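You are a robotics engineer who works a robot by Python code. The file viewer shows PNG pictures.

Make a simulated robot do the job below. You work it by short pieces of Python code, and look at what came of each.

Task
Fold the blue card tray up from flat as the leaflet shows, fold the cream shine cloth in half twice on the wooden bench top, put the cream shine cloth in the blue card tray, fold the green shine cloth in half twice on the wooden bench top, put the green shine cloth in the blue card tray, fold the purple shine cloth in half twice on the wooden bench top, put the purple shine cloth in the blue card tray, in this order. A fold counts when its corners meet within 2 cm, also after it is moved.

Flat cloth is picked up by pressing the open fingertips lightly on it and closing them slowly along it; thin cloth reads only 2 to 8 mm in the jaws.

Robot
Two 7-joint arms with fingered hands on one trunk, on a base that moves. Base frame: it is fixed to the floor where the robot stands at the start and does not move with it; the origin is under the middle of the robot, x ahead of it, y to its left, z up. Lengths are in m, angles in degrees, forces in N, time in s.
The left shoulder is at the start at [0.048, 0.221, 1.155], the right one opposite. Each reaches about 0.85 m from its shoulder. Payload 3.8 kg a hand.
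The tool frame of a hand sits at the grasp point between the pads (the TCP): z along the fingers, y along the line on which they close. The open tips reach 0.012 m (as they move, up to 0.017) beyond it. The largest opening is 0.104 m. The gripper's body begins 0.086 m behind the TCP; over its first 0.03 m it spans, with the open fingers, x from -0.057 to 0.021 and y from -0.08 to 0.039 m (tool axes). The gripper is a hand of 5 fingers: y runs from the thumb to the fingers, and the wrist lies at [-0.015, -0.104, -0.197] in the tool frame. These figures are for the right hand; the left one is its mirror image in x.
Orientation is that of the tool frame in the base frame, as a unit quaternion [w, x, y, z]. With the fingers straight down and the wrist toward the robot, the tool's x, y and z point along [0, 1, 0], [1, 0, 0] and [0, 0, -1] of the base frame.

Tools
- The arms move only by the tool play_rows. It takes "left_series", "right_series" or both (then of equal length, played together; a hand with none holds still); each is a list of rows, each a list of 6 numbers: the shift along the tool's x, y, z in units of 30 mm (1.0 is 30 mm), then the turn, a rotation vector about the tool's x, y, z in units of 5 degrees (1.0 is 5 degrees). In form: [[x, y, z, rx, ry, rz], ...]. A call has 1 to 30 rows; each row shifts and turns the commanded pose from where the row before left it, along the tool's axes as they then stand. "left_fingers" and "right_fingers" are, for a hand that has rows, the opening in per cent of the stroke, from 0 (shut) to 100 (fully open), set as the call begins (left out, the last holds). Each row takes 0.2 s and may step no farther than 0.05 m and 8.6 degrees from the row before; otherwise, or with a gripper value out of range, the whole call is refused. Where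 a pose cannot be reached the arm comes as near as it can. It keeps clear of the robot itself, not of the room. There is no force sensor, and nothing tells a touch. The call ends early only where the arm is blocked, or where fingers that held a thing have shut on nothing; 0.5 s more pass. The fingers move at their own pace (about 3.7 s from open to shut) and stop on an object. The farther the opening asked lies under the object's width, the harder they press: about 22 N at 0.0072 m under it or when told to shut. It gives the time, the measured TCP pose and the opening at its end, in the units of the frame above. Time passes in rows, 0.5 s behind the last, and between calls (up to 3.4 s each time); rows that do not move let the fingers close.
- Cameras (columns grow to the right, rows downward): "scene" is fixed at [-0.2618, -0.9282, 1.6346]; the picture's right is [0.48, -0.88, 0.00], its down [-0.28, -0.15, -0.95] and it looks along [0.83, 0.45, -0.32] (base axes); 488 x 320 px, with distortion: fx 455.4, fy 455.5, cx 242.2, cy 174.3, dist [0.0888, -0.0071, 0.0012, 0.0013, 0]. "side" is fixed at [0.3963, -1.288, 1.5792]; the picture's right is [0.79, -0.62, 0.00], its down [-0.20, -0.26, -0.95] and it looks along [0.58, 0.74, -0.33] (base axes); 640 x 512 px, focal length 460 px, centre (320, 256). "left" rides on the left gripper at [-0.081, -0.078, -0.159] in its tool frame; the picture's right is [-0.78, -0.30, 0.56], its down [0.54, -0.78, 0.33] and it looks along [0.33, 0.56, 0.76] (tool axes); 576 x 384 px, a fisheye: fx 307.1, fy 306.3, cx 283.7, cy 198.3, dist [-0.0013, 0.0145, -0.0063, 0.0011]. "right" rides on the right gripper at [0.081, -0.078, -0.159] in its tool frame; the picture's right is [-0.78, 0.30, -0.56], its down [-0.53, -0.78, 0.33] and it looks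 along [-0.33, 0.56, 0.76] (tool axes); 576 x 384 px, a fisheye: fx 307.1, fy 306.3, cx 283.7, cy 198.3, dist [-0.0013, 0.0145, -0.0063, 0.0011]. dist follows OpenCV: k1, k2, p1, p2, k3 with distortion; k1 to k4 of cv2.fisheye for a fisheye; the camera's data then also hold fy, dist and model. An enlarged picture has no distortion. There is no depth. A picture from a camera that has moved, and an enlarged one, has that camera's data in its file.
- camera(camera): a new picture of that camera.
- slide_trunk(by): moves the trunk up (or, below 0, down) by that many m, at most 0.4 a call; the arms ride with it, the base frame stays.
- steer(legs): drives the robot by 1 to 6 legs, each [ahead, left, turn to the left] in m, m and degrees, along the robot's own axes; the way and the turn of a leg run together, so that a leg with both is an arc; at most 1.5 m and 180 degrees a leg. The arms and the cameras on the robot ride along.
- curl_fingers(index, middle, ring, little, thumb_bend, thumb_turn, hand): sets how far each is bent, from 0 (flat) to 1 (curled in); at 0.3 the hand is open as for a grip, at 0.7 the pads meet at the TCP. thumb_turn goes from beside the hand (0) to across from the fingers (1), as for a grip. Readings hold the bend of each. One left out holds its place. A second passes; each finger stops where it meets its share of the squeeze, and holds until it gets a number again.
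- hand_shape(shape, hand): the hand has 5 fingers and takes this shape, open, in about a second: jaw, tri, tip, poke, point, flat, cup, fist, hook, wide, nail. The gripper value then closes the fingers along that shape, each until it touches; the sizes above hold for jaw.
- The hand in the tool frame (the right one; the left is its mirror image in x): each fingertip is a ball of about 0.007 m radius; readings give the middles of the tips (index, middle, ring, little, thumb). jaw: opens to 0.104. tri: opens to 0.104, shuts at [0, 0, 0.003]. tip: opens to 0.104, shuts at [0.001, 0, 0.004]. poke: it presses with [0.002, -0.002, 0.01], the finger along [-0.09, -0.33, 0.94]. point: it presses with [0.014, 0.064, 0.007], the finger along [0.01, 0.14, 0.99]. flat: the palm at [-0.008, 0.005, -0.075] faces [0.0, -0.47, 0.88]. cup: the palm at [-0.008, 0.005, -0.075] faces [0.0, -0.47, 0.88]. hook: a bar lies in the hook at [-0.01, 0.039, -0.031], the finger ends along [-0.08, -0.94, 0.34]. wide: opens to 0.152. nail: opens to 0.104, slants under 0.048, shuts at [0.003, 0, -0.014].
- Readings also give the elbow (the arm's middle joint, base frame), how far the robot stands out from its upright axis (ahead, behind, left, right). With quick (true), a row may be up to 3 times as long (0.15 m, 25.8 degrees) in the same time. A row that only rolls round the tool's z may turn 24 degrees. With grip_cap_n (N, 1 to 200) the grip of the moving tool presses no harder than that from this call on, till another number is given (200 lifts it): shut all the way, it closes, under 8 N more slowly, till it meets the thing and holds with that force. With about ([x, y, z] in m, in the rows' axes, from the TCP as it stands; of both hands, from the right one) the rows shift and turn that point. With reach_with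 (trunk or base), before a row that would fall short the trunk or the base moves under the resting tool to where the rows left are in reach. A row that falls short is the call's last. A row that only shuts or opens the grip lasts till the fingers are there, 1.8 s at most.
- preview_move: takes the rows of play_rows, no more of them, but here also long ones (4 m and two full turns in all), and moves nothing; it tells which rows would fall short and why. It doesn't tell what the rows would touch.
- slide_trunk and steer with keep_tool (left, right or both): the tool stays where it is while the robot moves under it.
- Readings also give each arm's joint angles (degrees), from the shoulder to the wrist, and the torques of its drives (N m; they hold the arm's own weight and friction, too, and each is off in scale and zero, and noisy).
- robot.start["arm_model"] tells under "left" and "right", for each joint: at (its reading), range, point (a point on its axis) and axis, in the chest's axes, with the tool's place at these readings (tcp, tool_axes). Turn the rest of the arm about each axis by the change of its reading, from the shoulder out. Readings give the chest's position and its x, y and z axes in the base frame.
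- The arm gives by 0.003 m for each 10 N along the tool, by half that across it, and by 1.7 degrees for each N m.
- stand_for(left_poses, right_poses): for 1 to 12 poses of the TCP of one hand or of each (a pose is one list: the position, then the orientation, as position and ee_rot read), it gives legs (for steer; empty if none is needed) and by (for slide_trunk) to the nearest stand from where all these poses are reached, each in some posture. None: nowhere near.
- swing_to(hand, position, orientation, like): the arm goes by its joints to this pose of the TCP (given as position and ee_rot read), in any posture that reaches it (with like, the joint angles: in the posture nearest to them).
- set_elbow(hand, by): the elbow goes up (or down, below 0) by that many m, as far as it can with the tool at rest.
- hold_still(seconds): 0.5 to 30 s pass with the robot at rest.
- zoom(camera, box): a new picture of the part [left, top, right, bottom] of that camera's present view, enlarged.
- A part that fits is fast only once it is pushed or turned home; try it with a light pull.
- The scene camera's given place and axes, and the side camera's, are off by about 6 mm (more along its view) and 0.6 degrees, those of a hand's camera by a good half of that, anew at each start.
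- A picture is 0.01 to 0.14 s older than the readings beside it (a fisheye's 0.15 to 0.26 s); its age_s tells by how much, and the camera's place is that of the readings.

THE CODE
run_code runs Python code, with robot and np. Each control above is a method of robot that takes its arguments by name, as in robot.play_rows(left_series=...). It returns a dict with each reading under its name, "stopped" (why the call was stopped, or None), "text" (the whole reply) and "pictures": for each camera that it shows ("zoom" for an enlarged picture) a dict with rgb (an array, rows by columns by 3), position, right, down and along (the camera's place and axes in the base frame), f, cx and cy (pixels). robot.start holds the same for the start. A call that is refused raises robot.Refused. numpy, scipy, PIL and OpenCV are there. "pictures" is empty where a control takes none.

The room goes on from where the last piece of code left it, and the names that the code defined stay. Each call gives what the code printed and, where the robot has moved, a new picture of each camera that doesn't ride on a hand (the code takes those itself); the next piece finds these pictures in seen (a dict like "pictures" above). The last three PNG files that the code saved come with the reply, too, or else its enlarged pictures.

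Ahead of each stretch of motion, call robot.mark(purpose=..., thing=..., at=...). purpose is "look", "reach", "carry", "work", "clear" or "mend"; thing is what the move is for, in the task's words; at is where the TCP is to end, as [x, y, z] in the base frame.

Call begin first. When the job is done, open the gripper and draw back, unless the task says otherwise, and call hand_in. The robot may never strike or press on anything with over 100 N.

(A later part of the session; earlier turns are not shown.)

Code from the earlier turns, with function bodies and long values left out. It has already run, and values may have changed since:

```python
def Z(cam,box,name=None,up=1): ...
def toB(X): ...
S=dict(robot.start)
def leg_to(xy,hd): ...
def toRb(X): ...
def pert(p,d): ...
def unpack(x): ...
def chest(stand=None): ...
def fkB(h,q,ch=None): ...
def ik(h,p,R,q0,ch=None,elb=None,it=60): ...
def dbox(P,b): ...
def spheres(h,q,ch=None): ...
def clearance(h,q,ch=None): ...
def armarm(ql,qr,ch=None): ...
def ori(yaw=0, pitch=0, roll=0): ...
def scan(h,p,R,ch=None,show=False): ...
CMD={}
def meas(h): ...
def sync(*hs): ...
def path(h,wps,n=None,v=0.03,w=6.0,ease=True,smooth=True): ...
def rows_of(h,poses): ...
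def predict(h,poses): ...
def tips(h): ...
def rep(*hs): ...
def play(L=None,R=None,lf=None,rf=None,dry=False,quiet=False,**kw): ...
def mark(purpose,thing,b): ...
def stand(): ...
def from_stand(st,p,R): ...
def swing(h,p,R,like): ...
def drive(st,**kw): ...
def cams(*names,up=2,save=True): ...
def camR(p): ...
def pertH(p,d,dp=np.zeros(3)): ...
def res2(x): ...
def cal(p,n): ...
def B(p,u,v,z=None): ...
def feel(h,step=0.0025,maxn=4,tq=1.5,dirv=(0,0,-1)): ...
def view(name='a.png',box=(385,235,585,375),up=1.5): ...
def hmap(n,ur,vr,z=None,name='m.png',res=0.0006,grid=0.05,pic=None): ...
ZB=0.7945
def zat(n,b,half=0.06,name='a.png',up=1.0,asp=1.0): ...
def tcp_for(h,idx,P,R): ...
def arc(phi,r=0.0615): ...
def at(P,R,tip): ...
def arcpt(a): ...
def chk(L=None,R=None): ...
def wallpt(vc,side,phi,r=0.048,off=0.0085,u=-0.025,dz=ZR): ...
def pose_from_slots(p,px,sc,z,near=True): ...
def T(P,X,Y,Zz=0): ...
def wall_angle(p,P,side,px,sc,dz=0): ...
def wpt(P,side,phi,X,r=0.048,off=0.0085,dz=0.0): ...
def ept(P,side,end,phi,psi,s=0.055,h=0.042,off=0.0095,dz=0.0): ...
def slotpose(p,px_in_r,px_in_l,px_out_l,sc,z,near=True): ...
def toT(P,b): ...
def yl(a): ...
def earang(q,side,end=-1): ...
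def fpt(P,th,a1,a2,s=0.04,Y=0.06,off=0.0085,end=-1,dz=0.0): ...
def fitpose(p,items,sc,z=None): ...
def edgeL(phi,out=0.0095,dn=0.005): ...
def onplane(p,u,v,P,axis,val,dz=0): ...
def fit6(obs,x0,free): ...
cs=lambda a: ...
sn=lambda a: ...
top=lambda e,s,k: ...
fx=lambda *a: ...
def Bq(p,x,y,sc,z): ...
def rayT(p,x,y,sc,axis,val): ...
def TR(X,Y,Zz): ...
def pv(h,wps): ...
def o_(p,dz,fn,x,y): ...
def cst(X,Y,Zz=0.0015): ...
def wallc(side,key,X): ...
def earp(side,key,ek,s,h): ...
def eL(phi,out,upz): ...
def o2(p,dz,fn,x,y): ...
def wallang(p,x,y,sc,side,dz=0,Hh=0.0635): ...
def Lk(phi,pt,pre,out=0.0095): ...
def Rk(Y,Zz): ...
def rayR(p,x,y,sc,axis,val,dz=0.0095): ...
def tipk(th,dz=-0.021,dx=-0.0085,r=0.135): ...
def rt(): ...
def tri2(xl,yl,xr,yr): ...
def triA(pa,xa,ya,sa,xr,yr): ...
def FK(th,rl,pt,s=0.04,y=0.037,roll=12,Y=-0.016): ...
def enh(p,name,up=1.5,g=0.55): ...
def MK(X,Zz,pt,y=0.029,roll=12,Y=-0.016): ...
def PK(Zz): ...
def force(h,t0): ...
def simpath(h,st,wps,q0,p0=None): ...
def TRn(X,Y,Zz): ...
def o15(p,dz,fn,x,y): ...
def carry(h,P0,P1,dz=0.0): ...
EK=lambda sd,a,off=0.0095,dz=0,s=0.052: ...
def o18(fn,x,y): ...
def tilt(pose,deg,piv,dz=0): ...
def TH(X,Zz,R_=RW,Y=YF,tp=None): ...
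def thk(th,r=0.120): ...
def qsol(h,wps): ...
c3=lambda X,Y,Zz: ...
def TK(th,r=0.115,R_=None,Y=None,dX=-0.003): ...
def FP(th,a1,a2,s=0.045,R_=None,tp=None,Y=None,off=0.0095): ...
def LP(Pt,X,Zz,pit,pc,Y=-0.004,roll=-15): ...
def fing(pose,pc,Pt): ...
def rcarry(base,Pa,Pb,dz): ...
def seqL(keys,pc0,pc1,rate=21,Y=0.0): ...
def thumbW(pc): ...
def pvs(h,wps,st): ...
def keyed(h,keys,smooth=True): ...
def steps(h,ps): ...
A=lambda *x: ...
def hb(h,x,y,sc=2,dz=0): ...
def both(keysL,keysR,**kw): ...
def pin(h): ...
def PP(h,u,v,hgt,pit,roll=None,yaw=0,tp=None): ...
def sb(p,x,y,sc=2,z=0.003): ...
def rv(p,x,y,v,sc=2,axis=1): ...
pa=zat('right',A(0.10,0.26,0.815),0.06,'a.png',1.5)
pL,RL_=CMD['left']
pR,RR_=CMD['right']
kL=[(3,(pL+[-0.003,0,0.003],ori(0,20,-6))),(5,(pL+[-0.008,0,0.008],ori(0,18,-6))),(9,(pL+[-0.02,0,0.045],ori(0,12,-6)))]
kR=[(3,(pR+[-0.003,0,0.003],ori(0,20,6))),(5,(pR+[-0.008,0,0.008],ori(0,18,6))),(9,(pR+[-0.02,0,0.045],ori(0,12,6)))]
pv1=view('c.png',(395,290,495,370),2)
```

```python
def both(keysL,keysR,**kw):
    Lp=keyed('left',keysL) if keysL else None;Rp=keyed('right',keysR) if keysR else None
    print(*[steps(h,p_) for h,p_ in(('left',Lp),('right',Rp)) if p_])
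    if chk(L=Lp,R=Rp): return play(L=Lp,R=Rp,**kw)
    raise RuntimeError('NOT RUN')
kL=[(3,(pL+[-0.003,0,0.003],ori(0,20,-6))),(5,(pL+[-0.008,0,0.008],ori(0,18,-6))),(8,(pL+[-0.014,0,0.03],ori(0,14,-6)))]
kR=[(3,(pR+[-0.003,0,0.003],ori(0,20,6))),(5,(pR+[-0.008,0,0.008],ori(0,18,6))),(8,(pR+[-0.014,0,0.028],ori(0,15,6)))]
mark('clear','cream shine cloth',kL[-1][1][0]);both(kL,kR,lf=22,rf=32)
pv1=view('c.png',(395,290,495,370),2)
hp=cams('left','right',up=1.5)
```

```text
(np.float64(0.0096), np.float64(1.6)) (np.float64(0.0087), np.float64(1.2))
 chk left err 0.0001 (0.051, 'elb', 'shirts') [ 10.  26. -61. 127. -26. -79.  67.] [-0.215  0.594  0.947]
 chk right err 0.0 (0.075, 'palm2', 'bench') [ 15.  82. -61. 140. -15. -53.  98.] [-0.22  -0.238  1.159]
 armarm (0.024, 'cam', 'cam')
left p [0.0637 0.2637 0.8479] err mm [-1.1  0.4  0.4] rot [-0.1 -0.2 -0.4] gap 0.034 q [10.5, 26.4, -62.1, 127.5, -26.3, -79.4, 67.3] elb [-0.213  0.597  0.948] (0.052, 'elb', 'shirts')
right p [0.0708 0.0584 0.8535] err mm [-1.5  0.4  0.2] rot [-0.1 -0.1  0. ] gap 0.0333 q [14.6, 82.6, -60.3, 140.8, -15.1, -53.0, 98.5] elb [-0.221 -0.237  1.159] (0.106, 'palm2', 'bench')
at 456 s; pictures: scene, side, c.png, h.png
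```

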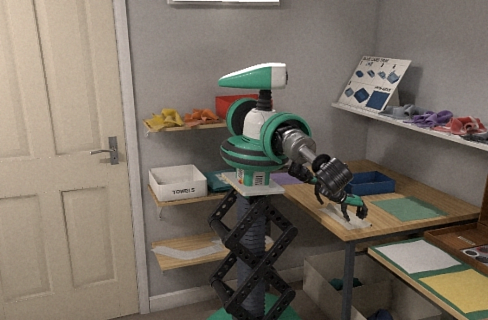

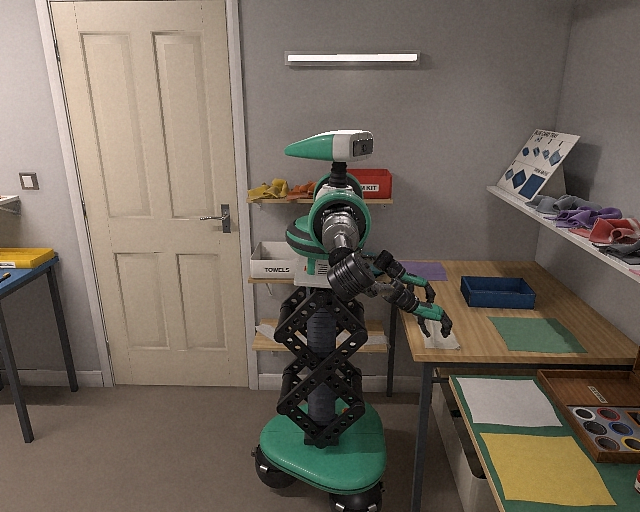

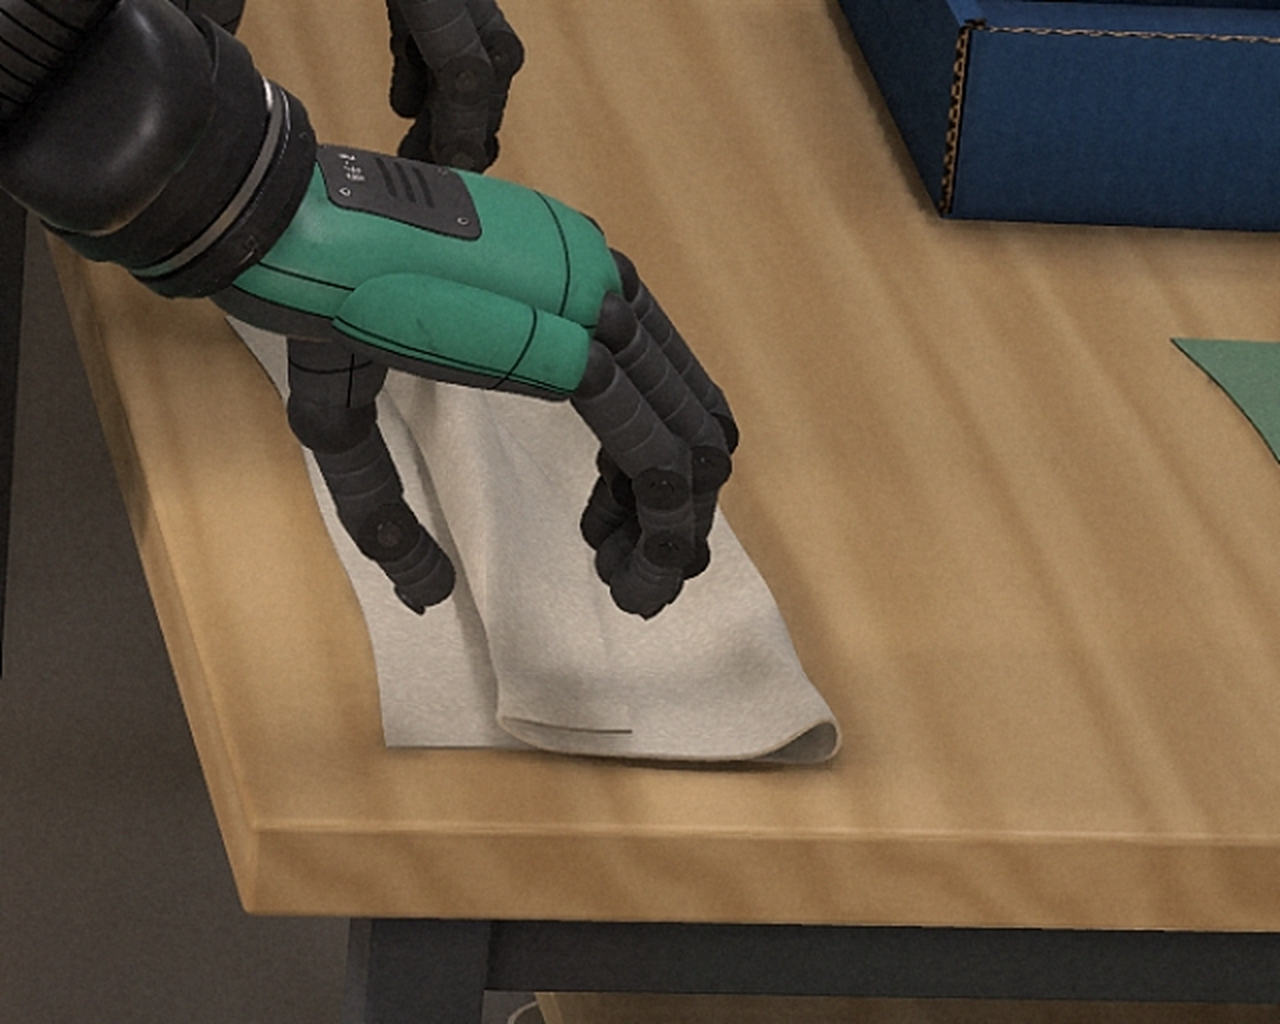

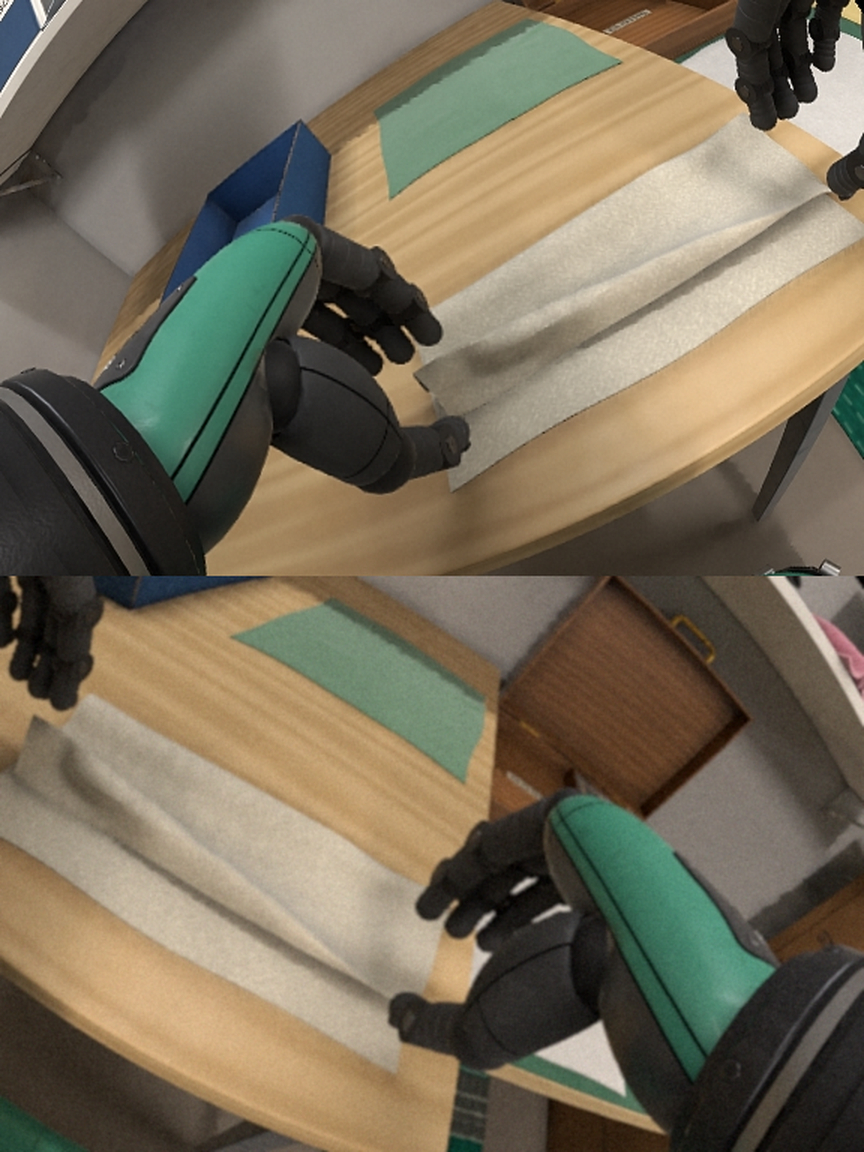

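```python
pa=zat('left',A(0.08,0.18,0.805),0.12,'a.png',2);enh(pa,'a.png',2,1.2)
pb=zat('right',A(0.08,0.25,0.815),0.06,'b.png',1.5);enh(pb,'b.png',1.5,1.0)
Z('scene',[300,185,390,245],'c.png',1.5)
```

```text
at 456 s; pictures: a.png, b.png, c.png
```

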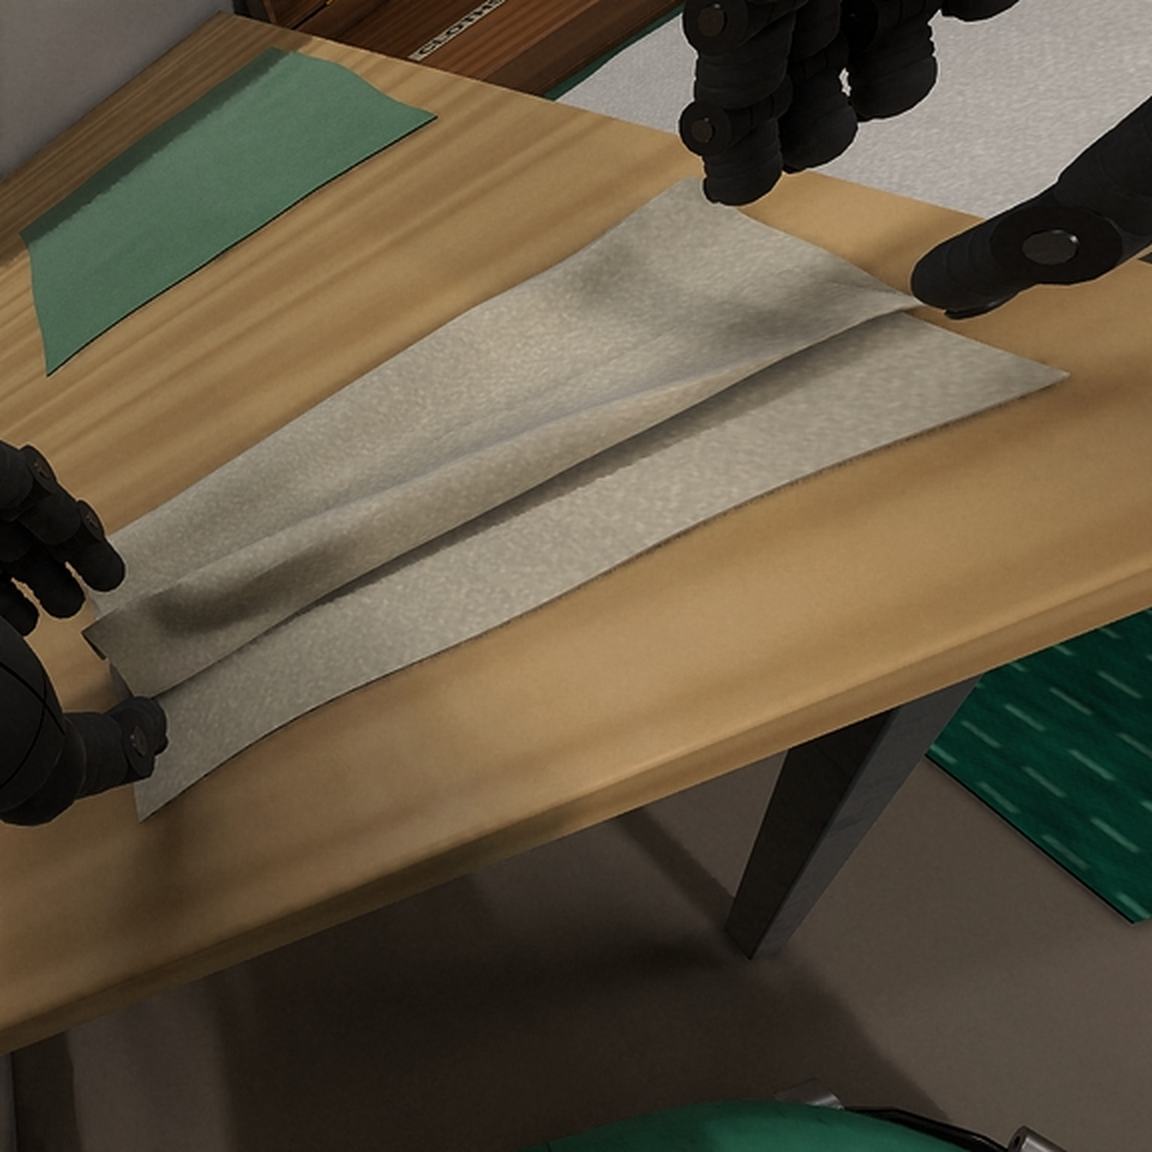

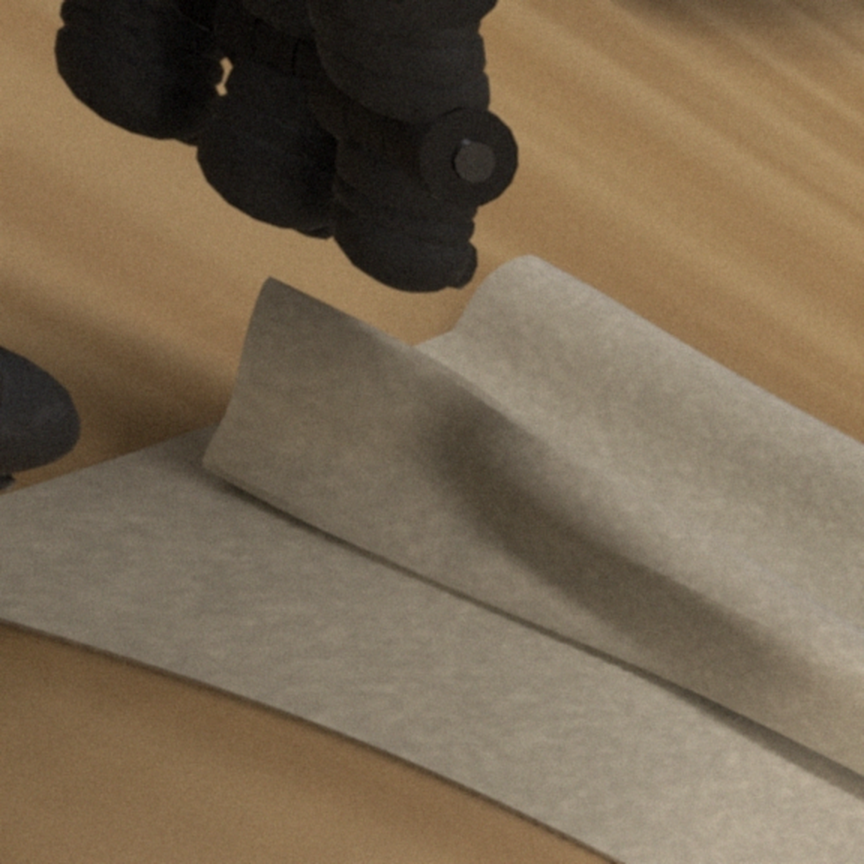

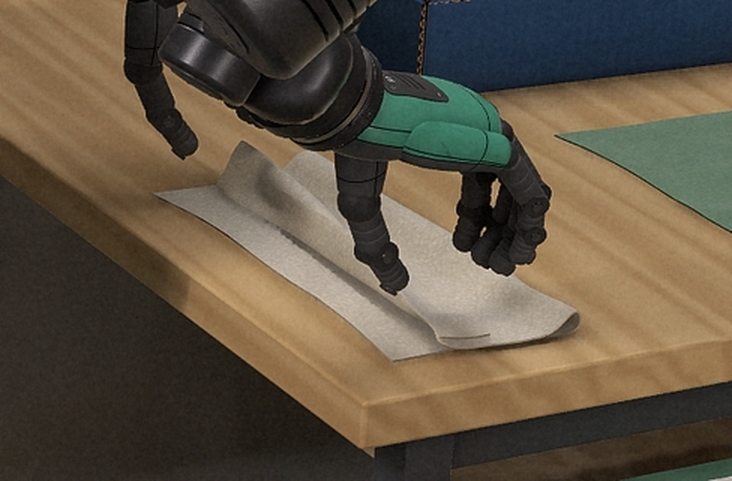

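```python
def tri(*obs):
    M=np.zeros((3,3));b=np.zeros(3)
    for p,x,y,dz in obs:
        a=toB(p['position'])-[0,0,dz];d=B(p,x,y,ZB-0.5)-toB(p['position']);d/=np.linalg.norm(d);Q=np.eye(3)-np.outer(d,d);M+=Q;b+=Q@a
    return np.linalg.solve(M,b).round(4)
print('corner',tri((pb,270/1.5,278/1.5,0.0095),(pa,85/2,632/2,0)),'hinge L',B(pb,203/1.5,463/1.5,ZB+0.0145).round(4))
for x,y in[(160,695),(330,597),(560,490),(760,372),(915,305)]: print('hinge',B(pa,x/2,y/2,ZB+0.005).round(4))
thL=np.array(S['left_fingertips'][4]);print(thL)
def TL(u,v,z,pit,yaw=0,roll=-6): return at(A(u,v,z),ori(yaw,pit,roll),thL)
kL=[(4,TL(0.095,0.262,0.838,24)),(7,TL(0.106,0.262,0.818,28)),(9,TL(0.095,0.261,0.8135,27)),(15,TL(0.052,0.255,0.8125,20))]
kR=[(3,(CMD['right'][0]+[0.02,-0.005,0.02],ori(0,14,7))),(15,(A(0.25,-0.04,0.92),ori(5,10,12)))]
print(pv('left',[k[1] for k in kL])[:60],pv('right',[k[1] for k in kR])[:60])
```

```text
corner [0.0899 0.2793 0.8242] hinge L [0.0695 0.2751 0.809 ]
hinge [0.0721 0.2683 0.7995]
hinge [0.0763 0.2023 0.7995]
hinge [0.0732 0.1294 0.7995]
hinge [0.0781 0.0699 0.7995]
hinge [0.0747 0.0346 0.7995]
[ 0.0001 -0.0243  0.0034]
every row is in reach | left fingertips at the last pose, as every row is in reach | right fingertips at the last pose, a
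at 456 s; pictures: scene, side
```

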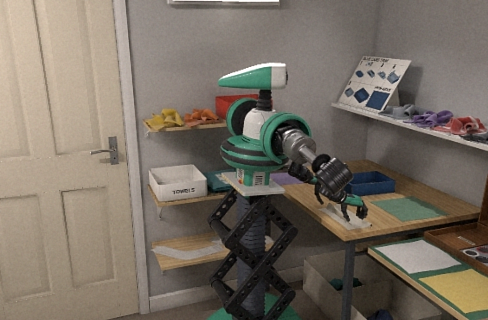

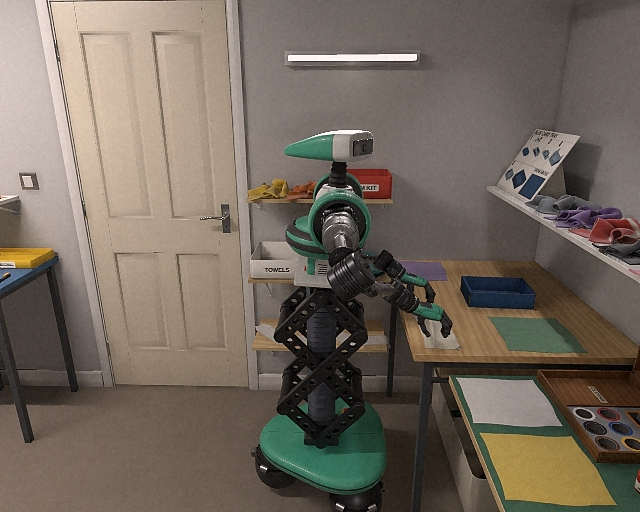

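```python
fL=np.array([0.002,0.0375,0.004])
def FLp(u,v,z,pit,yaw=0,roll=-5): return at(A(u,v,z),ori(yaw,pit,roll),fL)
kL=[(8,FLp(0.116,0.262,0.838,-12))]
kR=[(3,(CMD['right'][0]+[0.02,-0.005,0.02],ori(0,14,7))),(14,(A(0.27,-0.02,0.93),ori(5,10,12)))]
mark('mend','cream shine cloth: curled edge',kL[-1][1][0]);both(kL+[(14,kL[-1][1])],kR,lf=40)
print(np.array(S['left_fingertips']).round(4),tips('left').round(4))
pv1=view('c.png',(405,300,475,356),2)
pa=zat('left',A(0.085,0.25,0.81),0.07,'a.png',1.5);enh(pa,'a.png',1.5,1.1)
```

```text
(np.float64(0.0027), np.float64(4.4)) (np.float64(0.0234), np.float64(1.0))
 chk left err 0.0001 (0.054, 'elb', 'shirts') [ 20.  15. -49. 118.   5. -97.  54.] [-0.159  0.544  0.946]
 chk right err 0.0 (0.11, 'palm2', 'bench') [ 44.  71. -52. 104.  60. -37.  35.] [-0.159 -0.22   1.142]
 armarm (0.024, 'cam', 'cam')
left p [0.0794 0.26   0.8501] err mm [-0.8 -0.4  0.2] rot [-0.2 -0.2 -0.1] gap 0.0601 q [19.1, 14.4, -48.5, 118.0, 4.7, -97.0, 53.2] elb [-0.162  0.543  0.946] (0.079, 'elb', 'shirts')
right p [ 0.2681 -0.0199  0.9297] err mm [-1.9  0.1 -0.3] rot [0.2 0.2 0.1] gap 0.0333 q [44.6, 71.8, -52.6, 104.2, 60.0, -36.4, 35.0] elb [-0.159 -0.221  1.145] (0.186, 'palm2', 'bench')
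[[-0.0061  0.0374  0.0043]
 [ 0.0107  0.0369  0.0034]
 [ 0.0284  0.0382  0.0001]
 [ 0.0428  0.0402 -0.0122]
 [ 0.0002 -0.0399  0.0033]] [[0.1152 0.2534 0.8388]
 [0.1146 0.2702 0.8383]
 [0.1163 0.2882 0.8396]
 [0.1205 0.3036 0.8499]
 [0.0397 0.26   0.8551]]
at 460 s; pictures: scene, side, c.png, a.png
```

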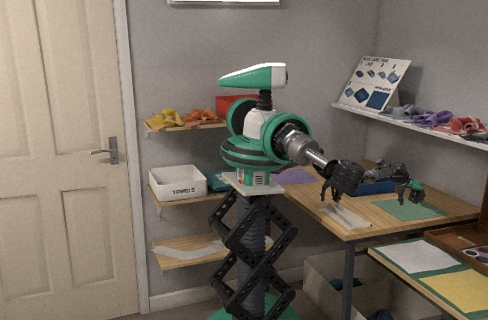

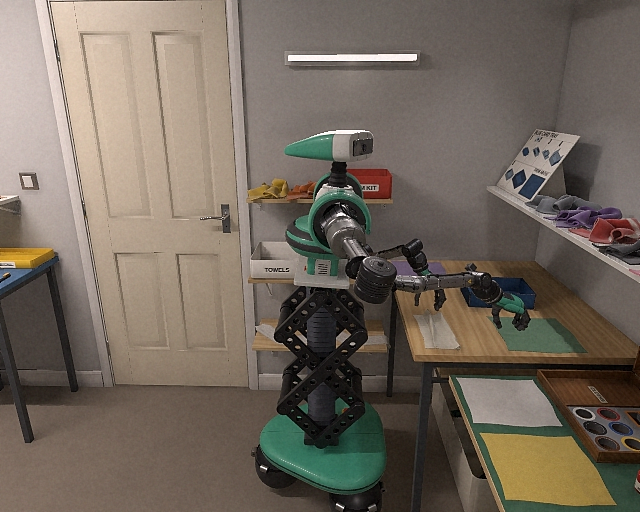

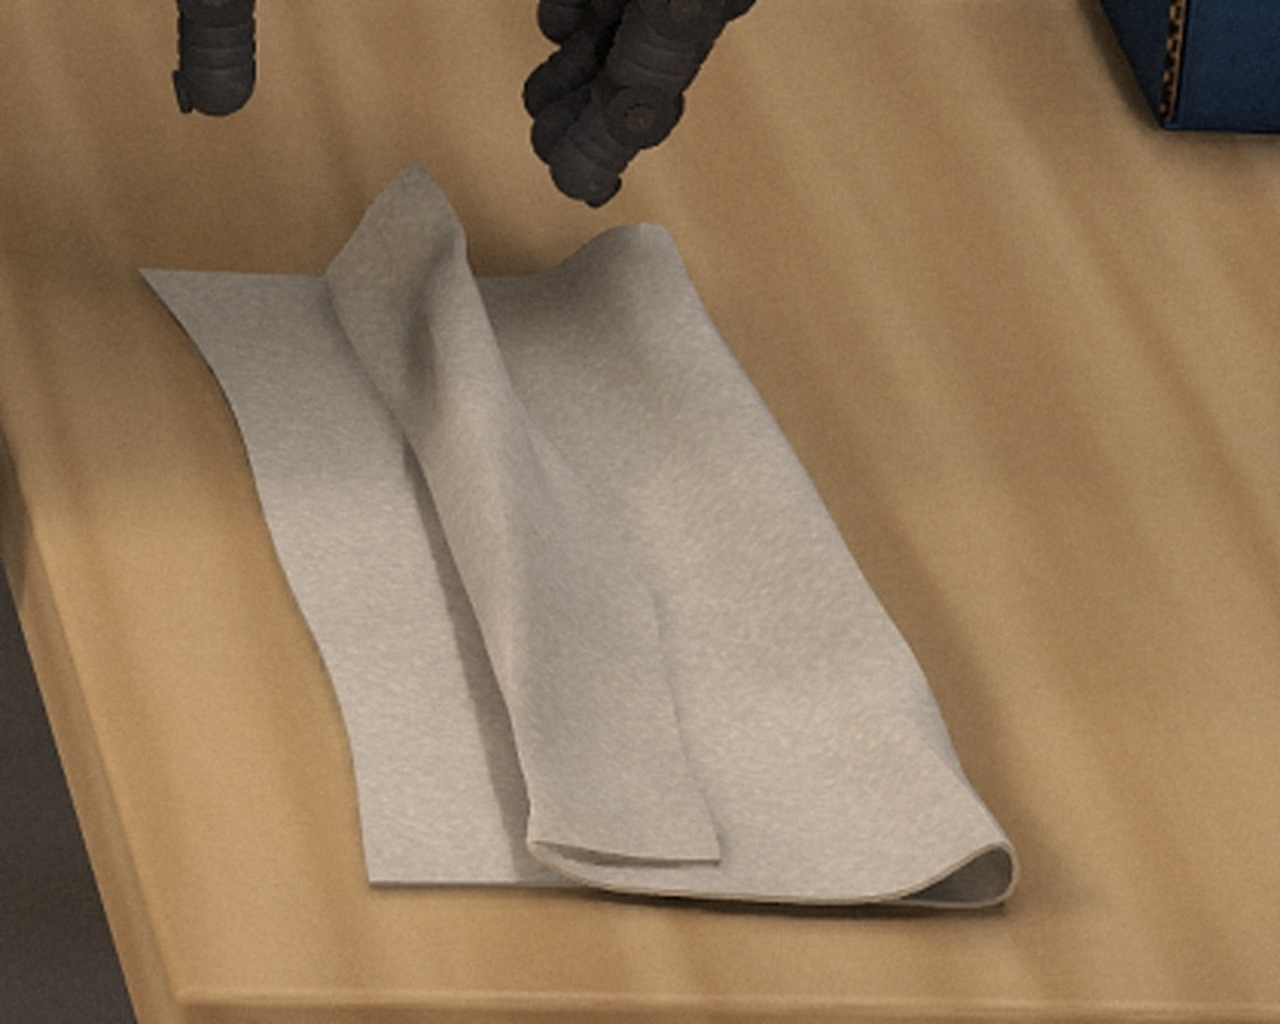

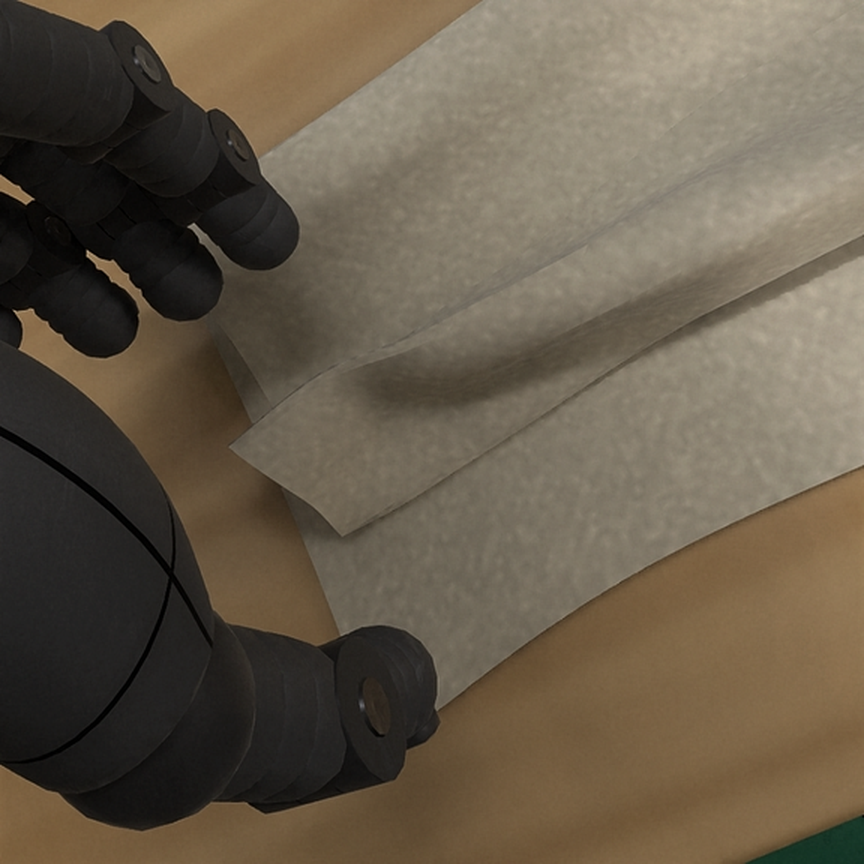

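```python
kL=[(3,FLp(0.116,0.260,0.816,-12)),(5,FLp(0.107,0.259,0.8115,-12)),(12,FLp(0.058,0.254,0.812,-10))]
print(pv('left',[k[1] for k in kL])[:100])
mark('mend','cream shine cloth: curled edge',kL[-1][1][0]);both(kL,None)
print(tips('left').round(4))
pv1=view('c.png',(405,300,475,356),2)
pa=zat('left',A(0.07,0.20,0.80),0.10,'a.png',1.5);enh(pa,'a.png',1.5,1.1)
```

```text
every row is in reach | left fingertips at the last pose, as now bent (base frame): [[1.654, -0.313,
(np.float64(0.009), np.float64(0.4))
 chk left err 0.0001 (0.064, 'elb', 'shirts') [ 11.  18. -55. 123.  -4. -94.  59.] [-0.204  0.558  0.938]
 armarm (0.167, 'cam', 'cam')
left p [0.0211 0.2523 0.8229] err mm [-0.7 -0.   0.3] rot [ 0.1 -0.3 -0. ] gap 0.0601 q [11.5, 18.3, -55.9, 123.8, -4.5, -94.2, 59.3] elb [-0.204  0.559  0.938] (0.063, 'elb', 'shirts')
[[ 0.0573  0.2459  0.8129]
 [ 0.0567  0.2627  0.8124]
 [ 0.0583  0.2806  0.814 ]
 [ 0.0621  0.296   0.8245]
 [-0.0188  0.2523  0.8264]]
at 462 s; pictures: scene, side, c.png, a.png
```

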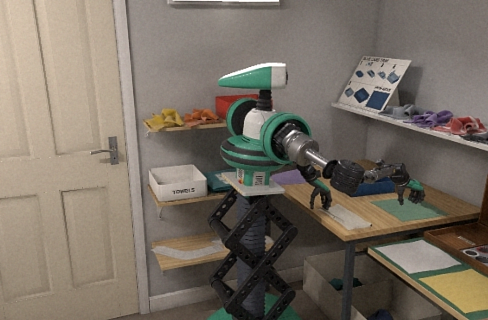

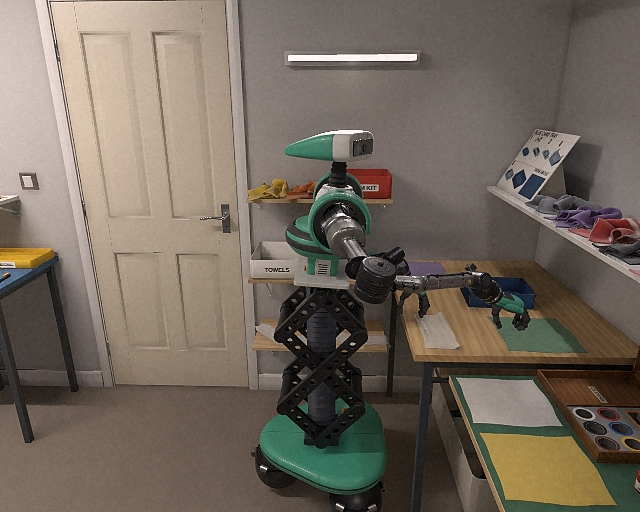

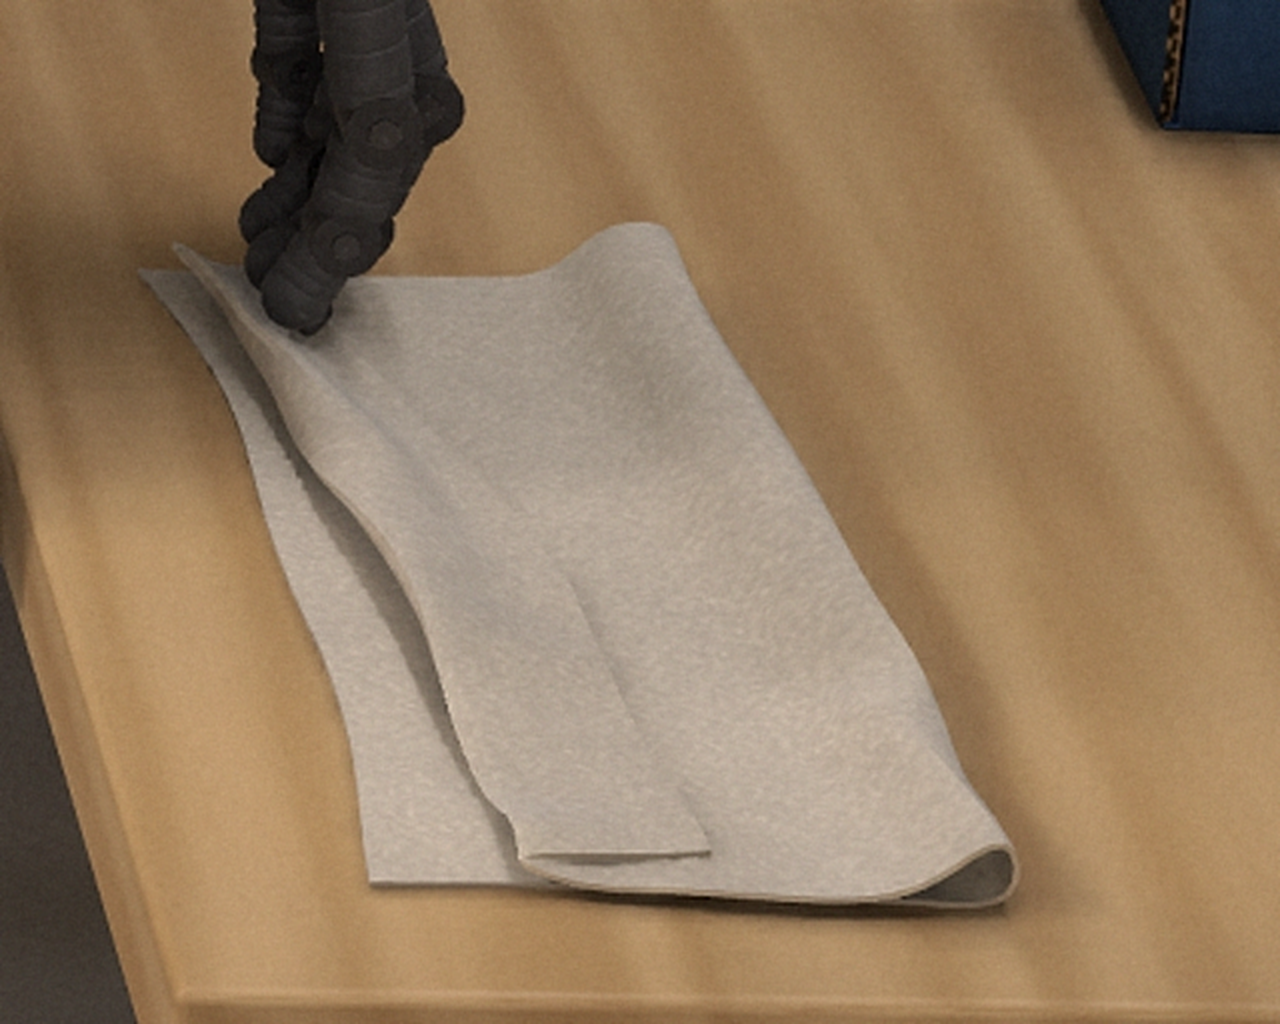

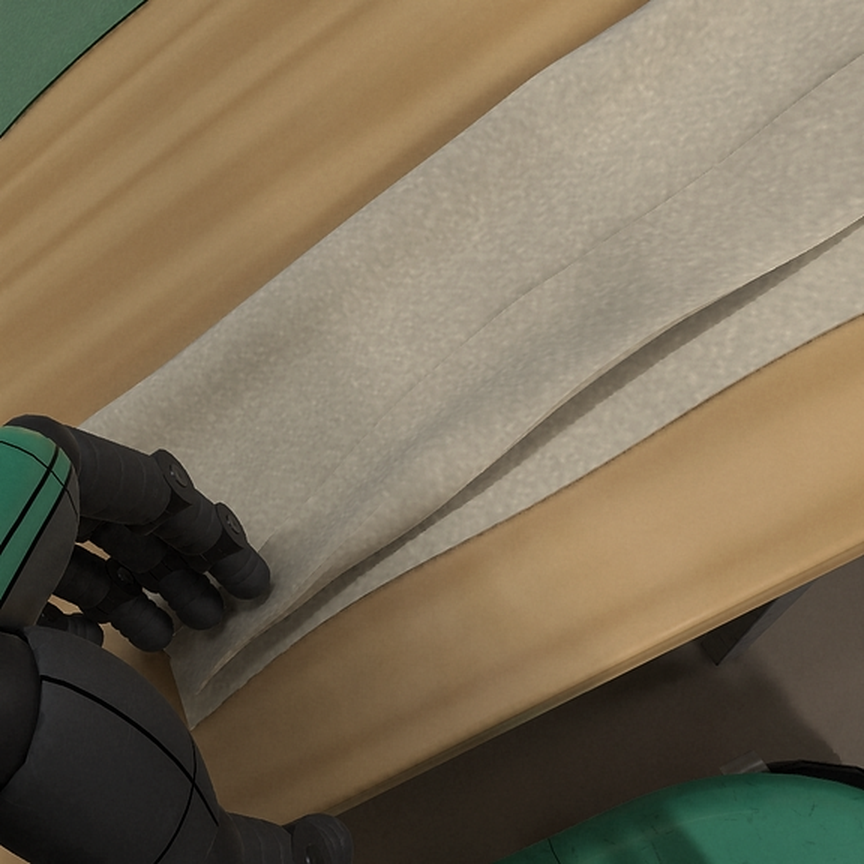

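```python
kL=[(7,FLp(0.026,0.254,0.8115,-8))]
print(pv('left',[k[1] for k in kL])[:100])
both(kL,None)
print(tips('left').round(4))
pv1=view('c.png',(405,300,475,356),2)
pa=zat('left',A(0.05,0.22,0.80),0.08,'a.png',1.5);enh(pa,'a.png',1.5,1.1)
```

```text
every row is in reach | left fingertips at the last pose, as now bent (base frame): [[1.63, -0.292, 
(np.float64(0.0061), np.float64(0.4))
 chk left err 0.0001 (0.057, 'elb', 'shirts') [  8.  21. -60. 128. -10. -94.  62.] [-0.223  0.57   0.938]
 armarm (0.198, 'cam', 'sh')
left p [-0.0111  0.2528  0.8213] err mm [-0.5  0.5  0.5] rot [ 0.  -0.1  0. ] gap 0.0601 q [7.5, 20.7, -59.8, 128.2, -10.3, -93.9, 62.1] elb [-0.225  0.57   0.938] (0.057, 'elb', 'shirts')
[[ 0.0254  0.2464  0.8124]
 [ 0.0249  0.2632  0.8119]
 [ 0.0264  0.2811  0.8135]
 [ 0.0299  0.2965  0.8241]
 [-0.0511  0.2527  0.8235]]
at 464 s; pictures: scene, side, c.png, a.png
```

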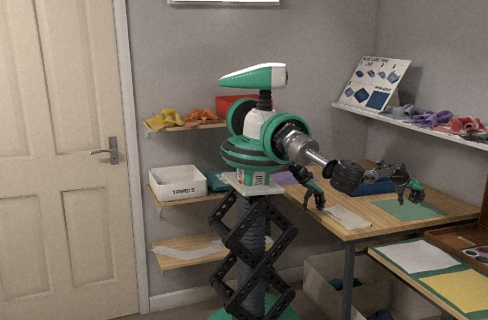

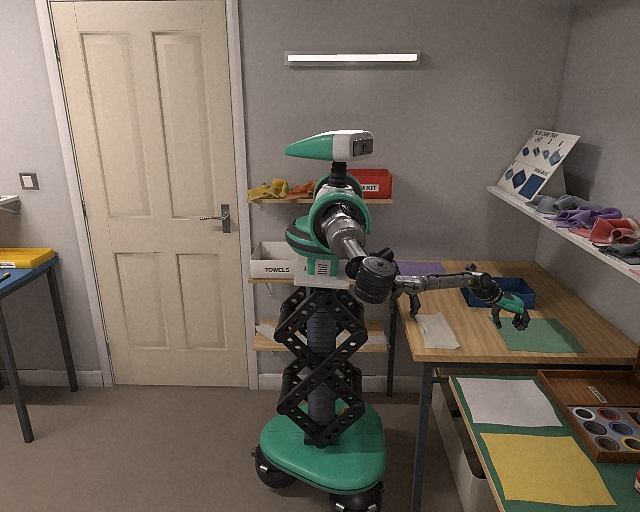

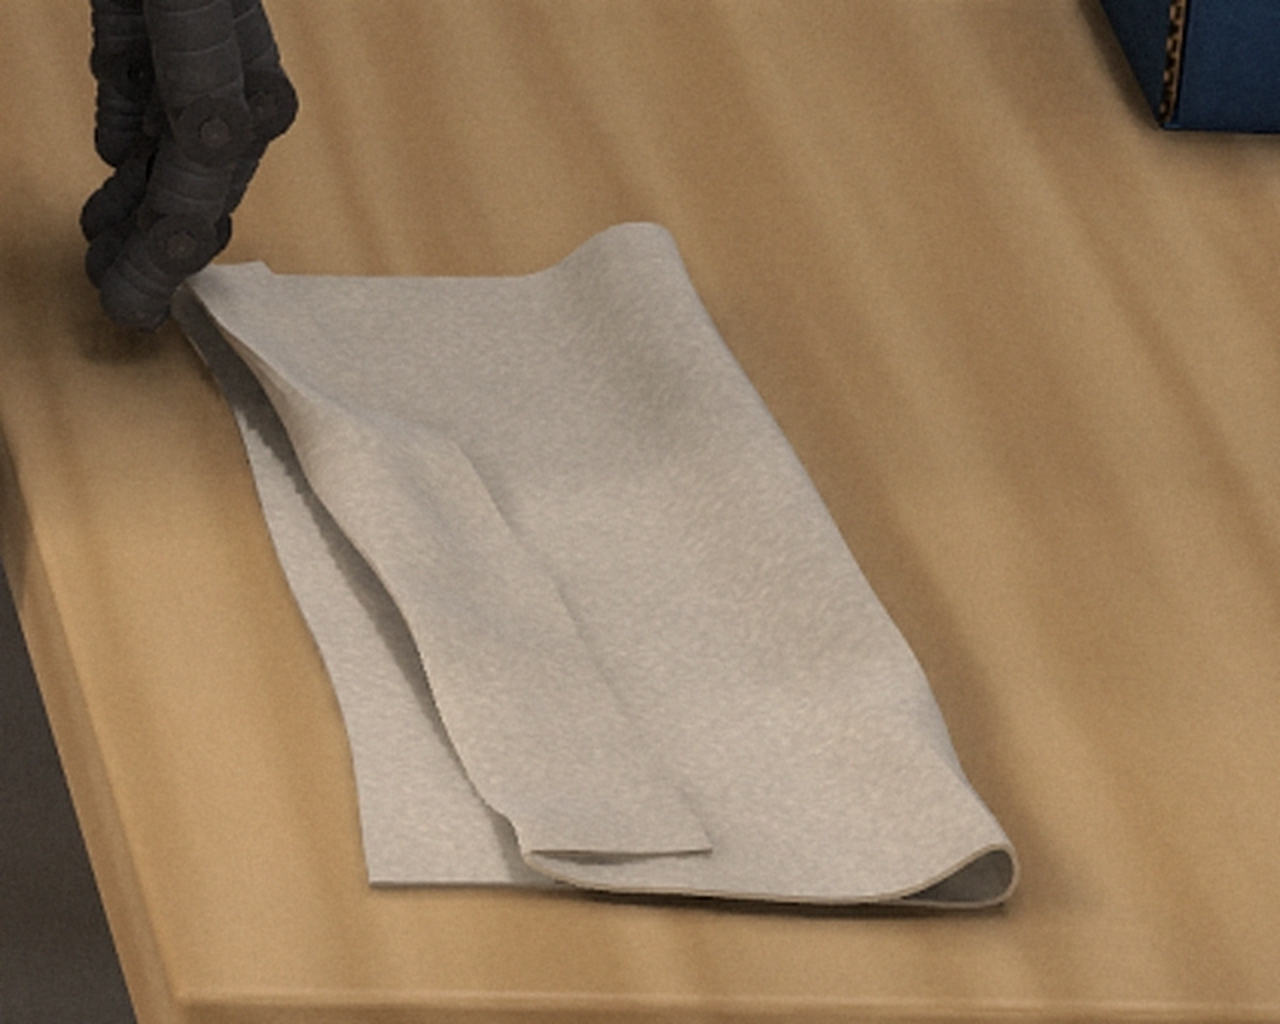

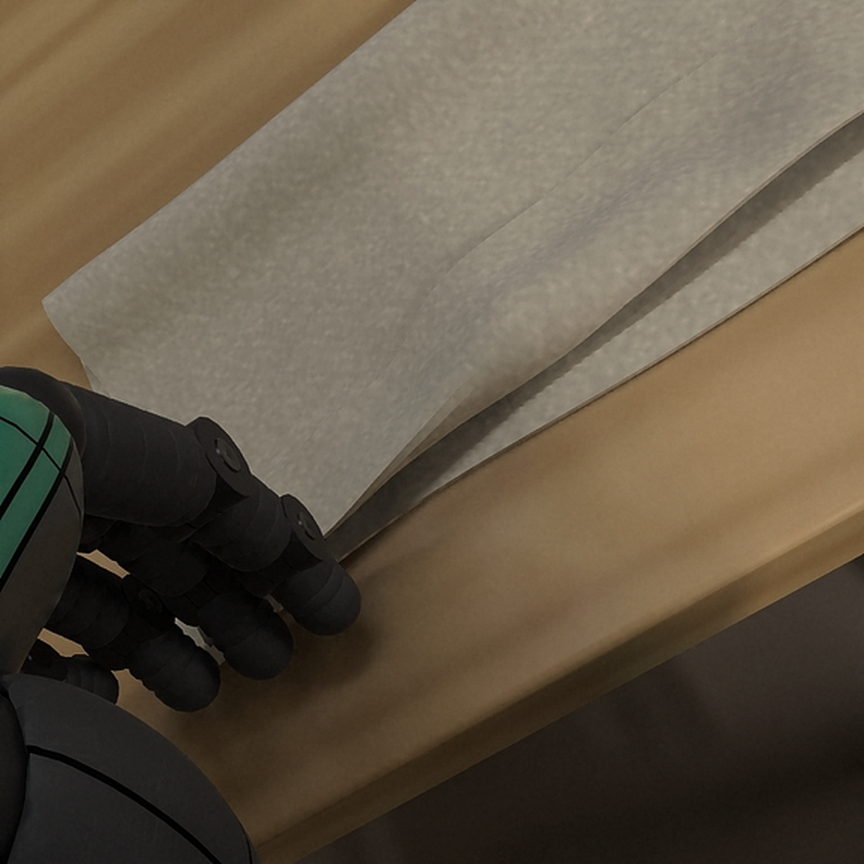

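```python
print('left flap corner',sb(pv1,263,263,z=0.007),'right flap corner',sb(pv1,711,850,z=0.007),'hinge',sb(pv1,520,858,z=0.006),'edge',sb(pv1,680,790,z=0.007),sb(pv1,565,600,z=0.007),sb(pv1,465,460,z=0.007))
thR=np.array(S['right_fingertips'][4])
def TRp(u,v,z,pit,yaw=60,roll=6): return at(A(u,v,z),ori(yaw,pit,roll),thR)
kL=[(2,FLp(0.028,0.258,0.821,-8)),(5,FLp(0.052,0.266,0.820,-9)),(8,FLp(0.054,0.266,0.8085,-9)),(9,FLp(0.053,0.266,0.8082,-9)),(16,FLp(0.018,0.266,0.8075,-8))]
kR=[(16,TRp(0.092,0.046,0.845,22,yaw=70))]
t=robot.preview_move(left_series=rows_of('left',[k[1] for k in kL]),right_series=rows_of('right',[kR[0][1]]*4+[TRp(0.03,0.046,0.817,22,yaw=70)]))['text'];print(t[:150])
Lp=keyed('left',kL);Rp=keyed('right',kR);print(chk(L=Lp,R=Rp),steps('right',Rp))
```

```text
left flap corner [0.0585 0.284  0.8015] right flap corner [0.1002 0.0465 0.8015] hinge [0.0656 0.0443 0.8005] edge [0.0991 0.068  0.8015] [0.0924 0.14   0.8015] [0.084  0.1971 0.8015]
every row is in reach
left fingertips at the last pose, as now bent (base frame): [[1.632, -0.278, 0.809], [1.643, -0.265, 0.807], [1.655, -0.253, 0.8
 chk left err 0.0001 (0.055, 'elb', 'shirts') [  6.  23. -59. 130. -11. -93.  63.] [-0.234  0.583  0.941]
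 chk right err 0.0001 (0.105, 'palm2', 'bench') [ 22.  75. -48. 106. 135. -42. -84.] [-0.198 -0.228  1.134]
 armarm (0.181, 'cam', 'cam')
True (np.float64(0.0169), np.float64(5.3))
at 464 s; pictures: scene, side
```

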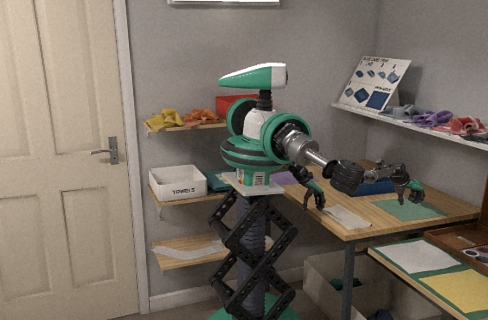

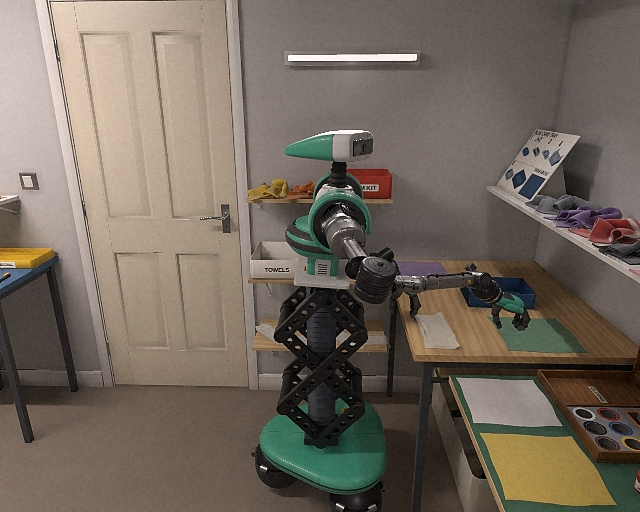

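```python
mark('mend','cream shine cloth: curled edge',kL[-1][1][0])
play(L=Lp[:9]);print(tips('left').round(4))
play(L=Lp[9:]);print(tips('left').round(4))
pv1=view('c.png',(405,300,475,356),2)
pa=zat('left',A(0.05,0.22,0.80),0.08,'a.png',1.5);enh(pa,'a.png',1.5,1.1)
```

```text
left p [0.0163 0.2647 0.8189] err mm [-0.3  0.3  0.7] rot [-0.3 -0.4 -0.1] gap 0.0601 q [9.8, 21.6, -55.8, 126.0, -5.0, -91.9, 60.1] elb [-0.212  0.575  0.941] (0.059, 'elb', 'shirts')
[[ 0.0528  0.2581  0.8096]
 [ 0.0522  0.2749  0.8091]
 [ 0.0538  0.2928  0.8105]
 [ 0.0574  0.3083  0.821 ]
 [-0.0236  0.2647  0.8216]]
left p [-0.0189  0.264   0.8183] err mm [-0.4 -0.3  1.5] rot [-0.3 -0.3 -0.1] gap 0.0607 q [5.6, 23.7, -59.5, 130.3, -10.6, -92.3, 62.7] elb [-0.234  0.585  0.942] (0.055, 'elb', 'shirts')
[[ 0.0176  0.2574  0.8096]
 [ 0.0179  0.2741  0.8072]
 [ 0.0186  0.2922  0.8105]
 [ 0.0221  0.3077  0.821 ]
 [-0.0589  0.264   0.8204]]
at 468 s; pictures: scene, side, c.png, a.png
```

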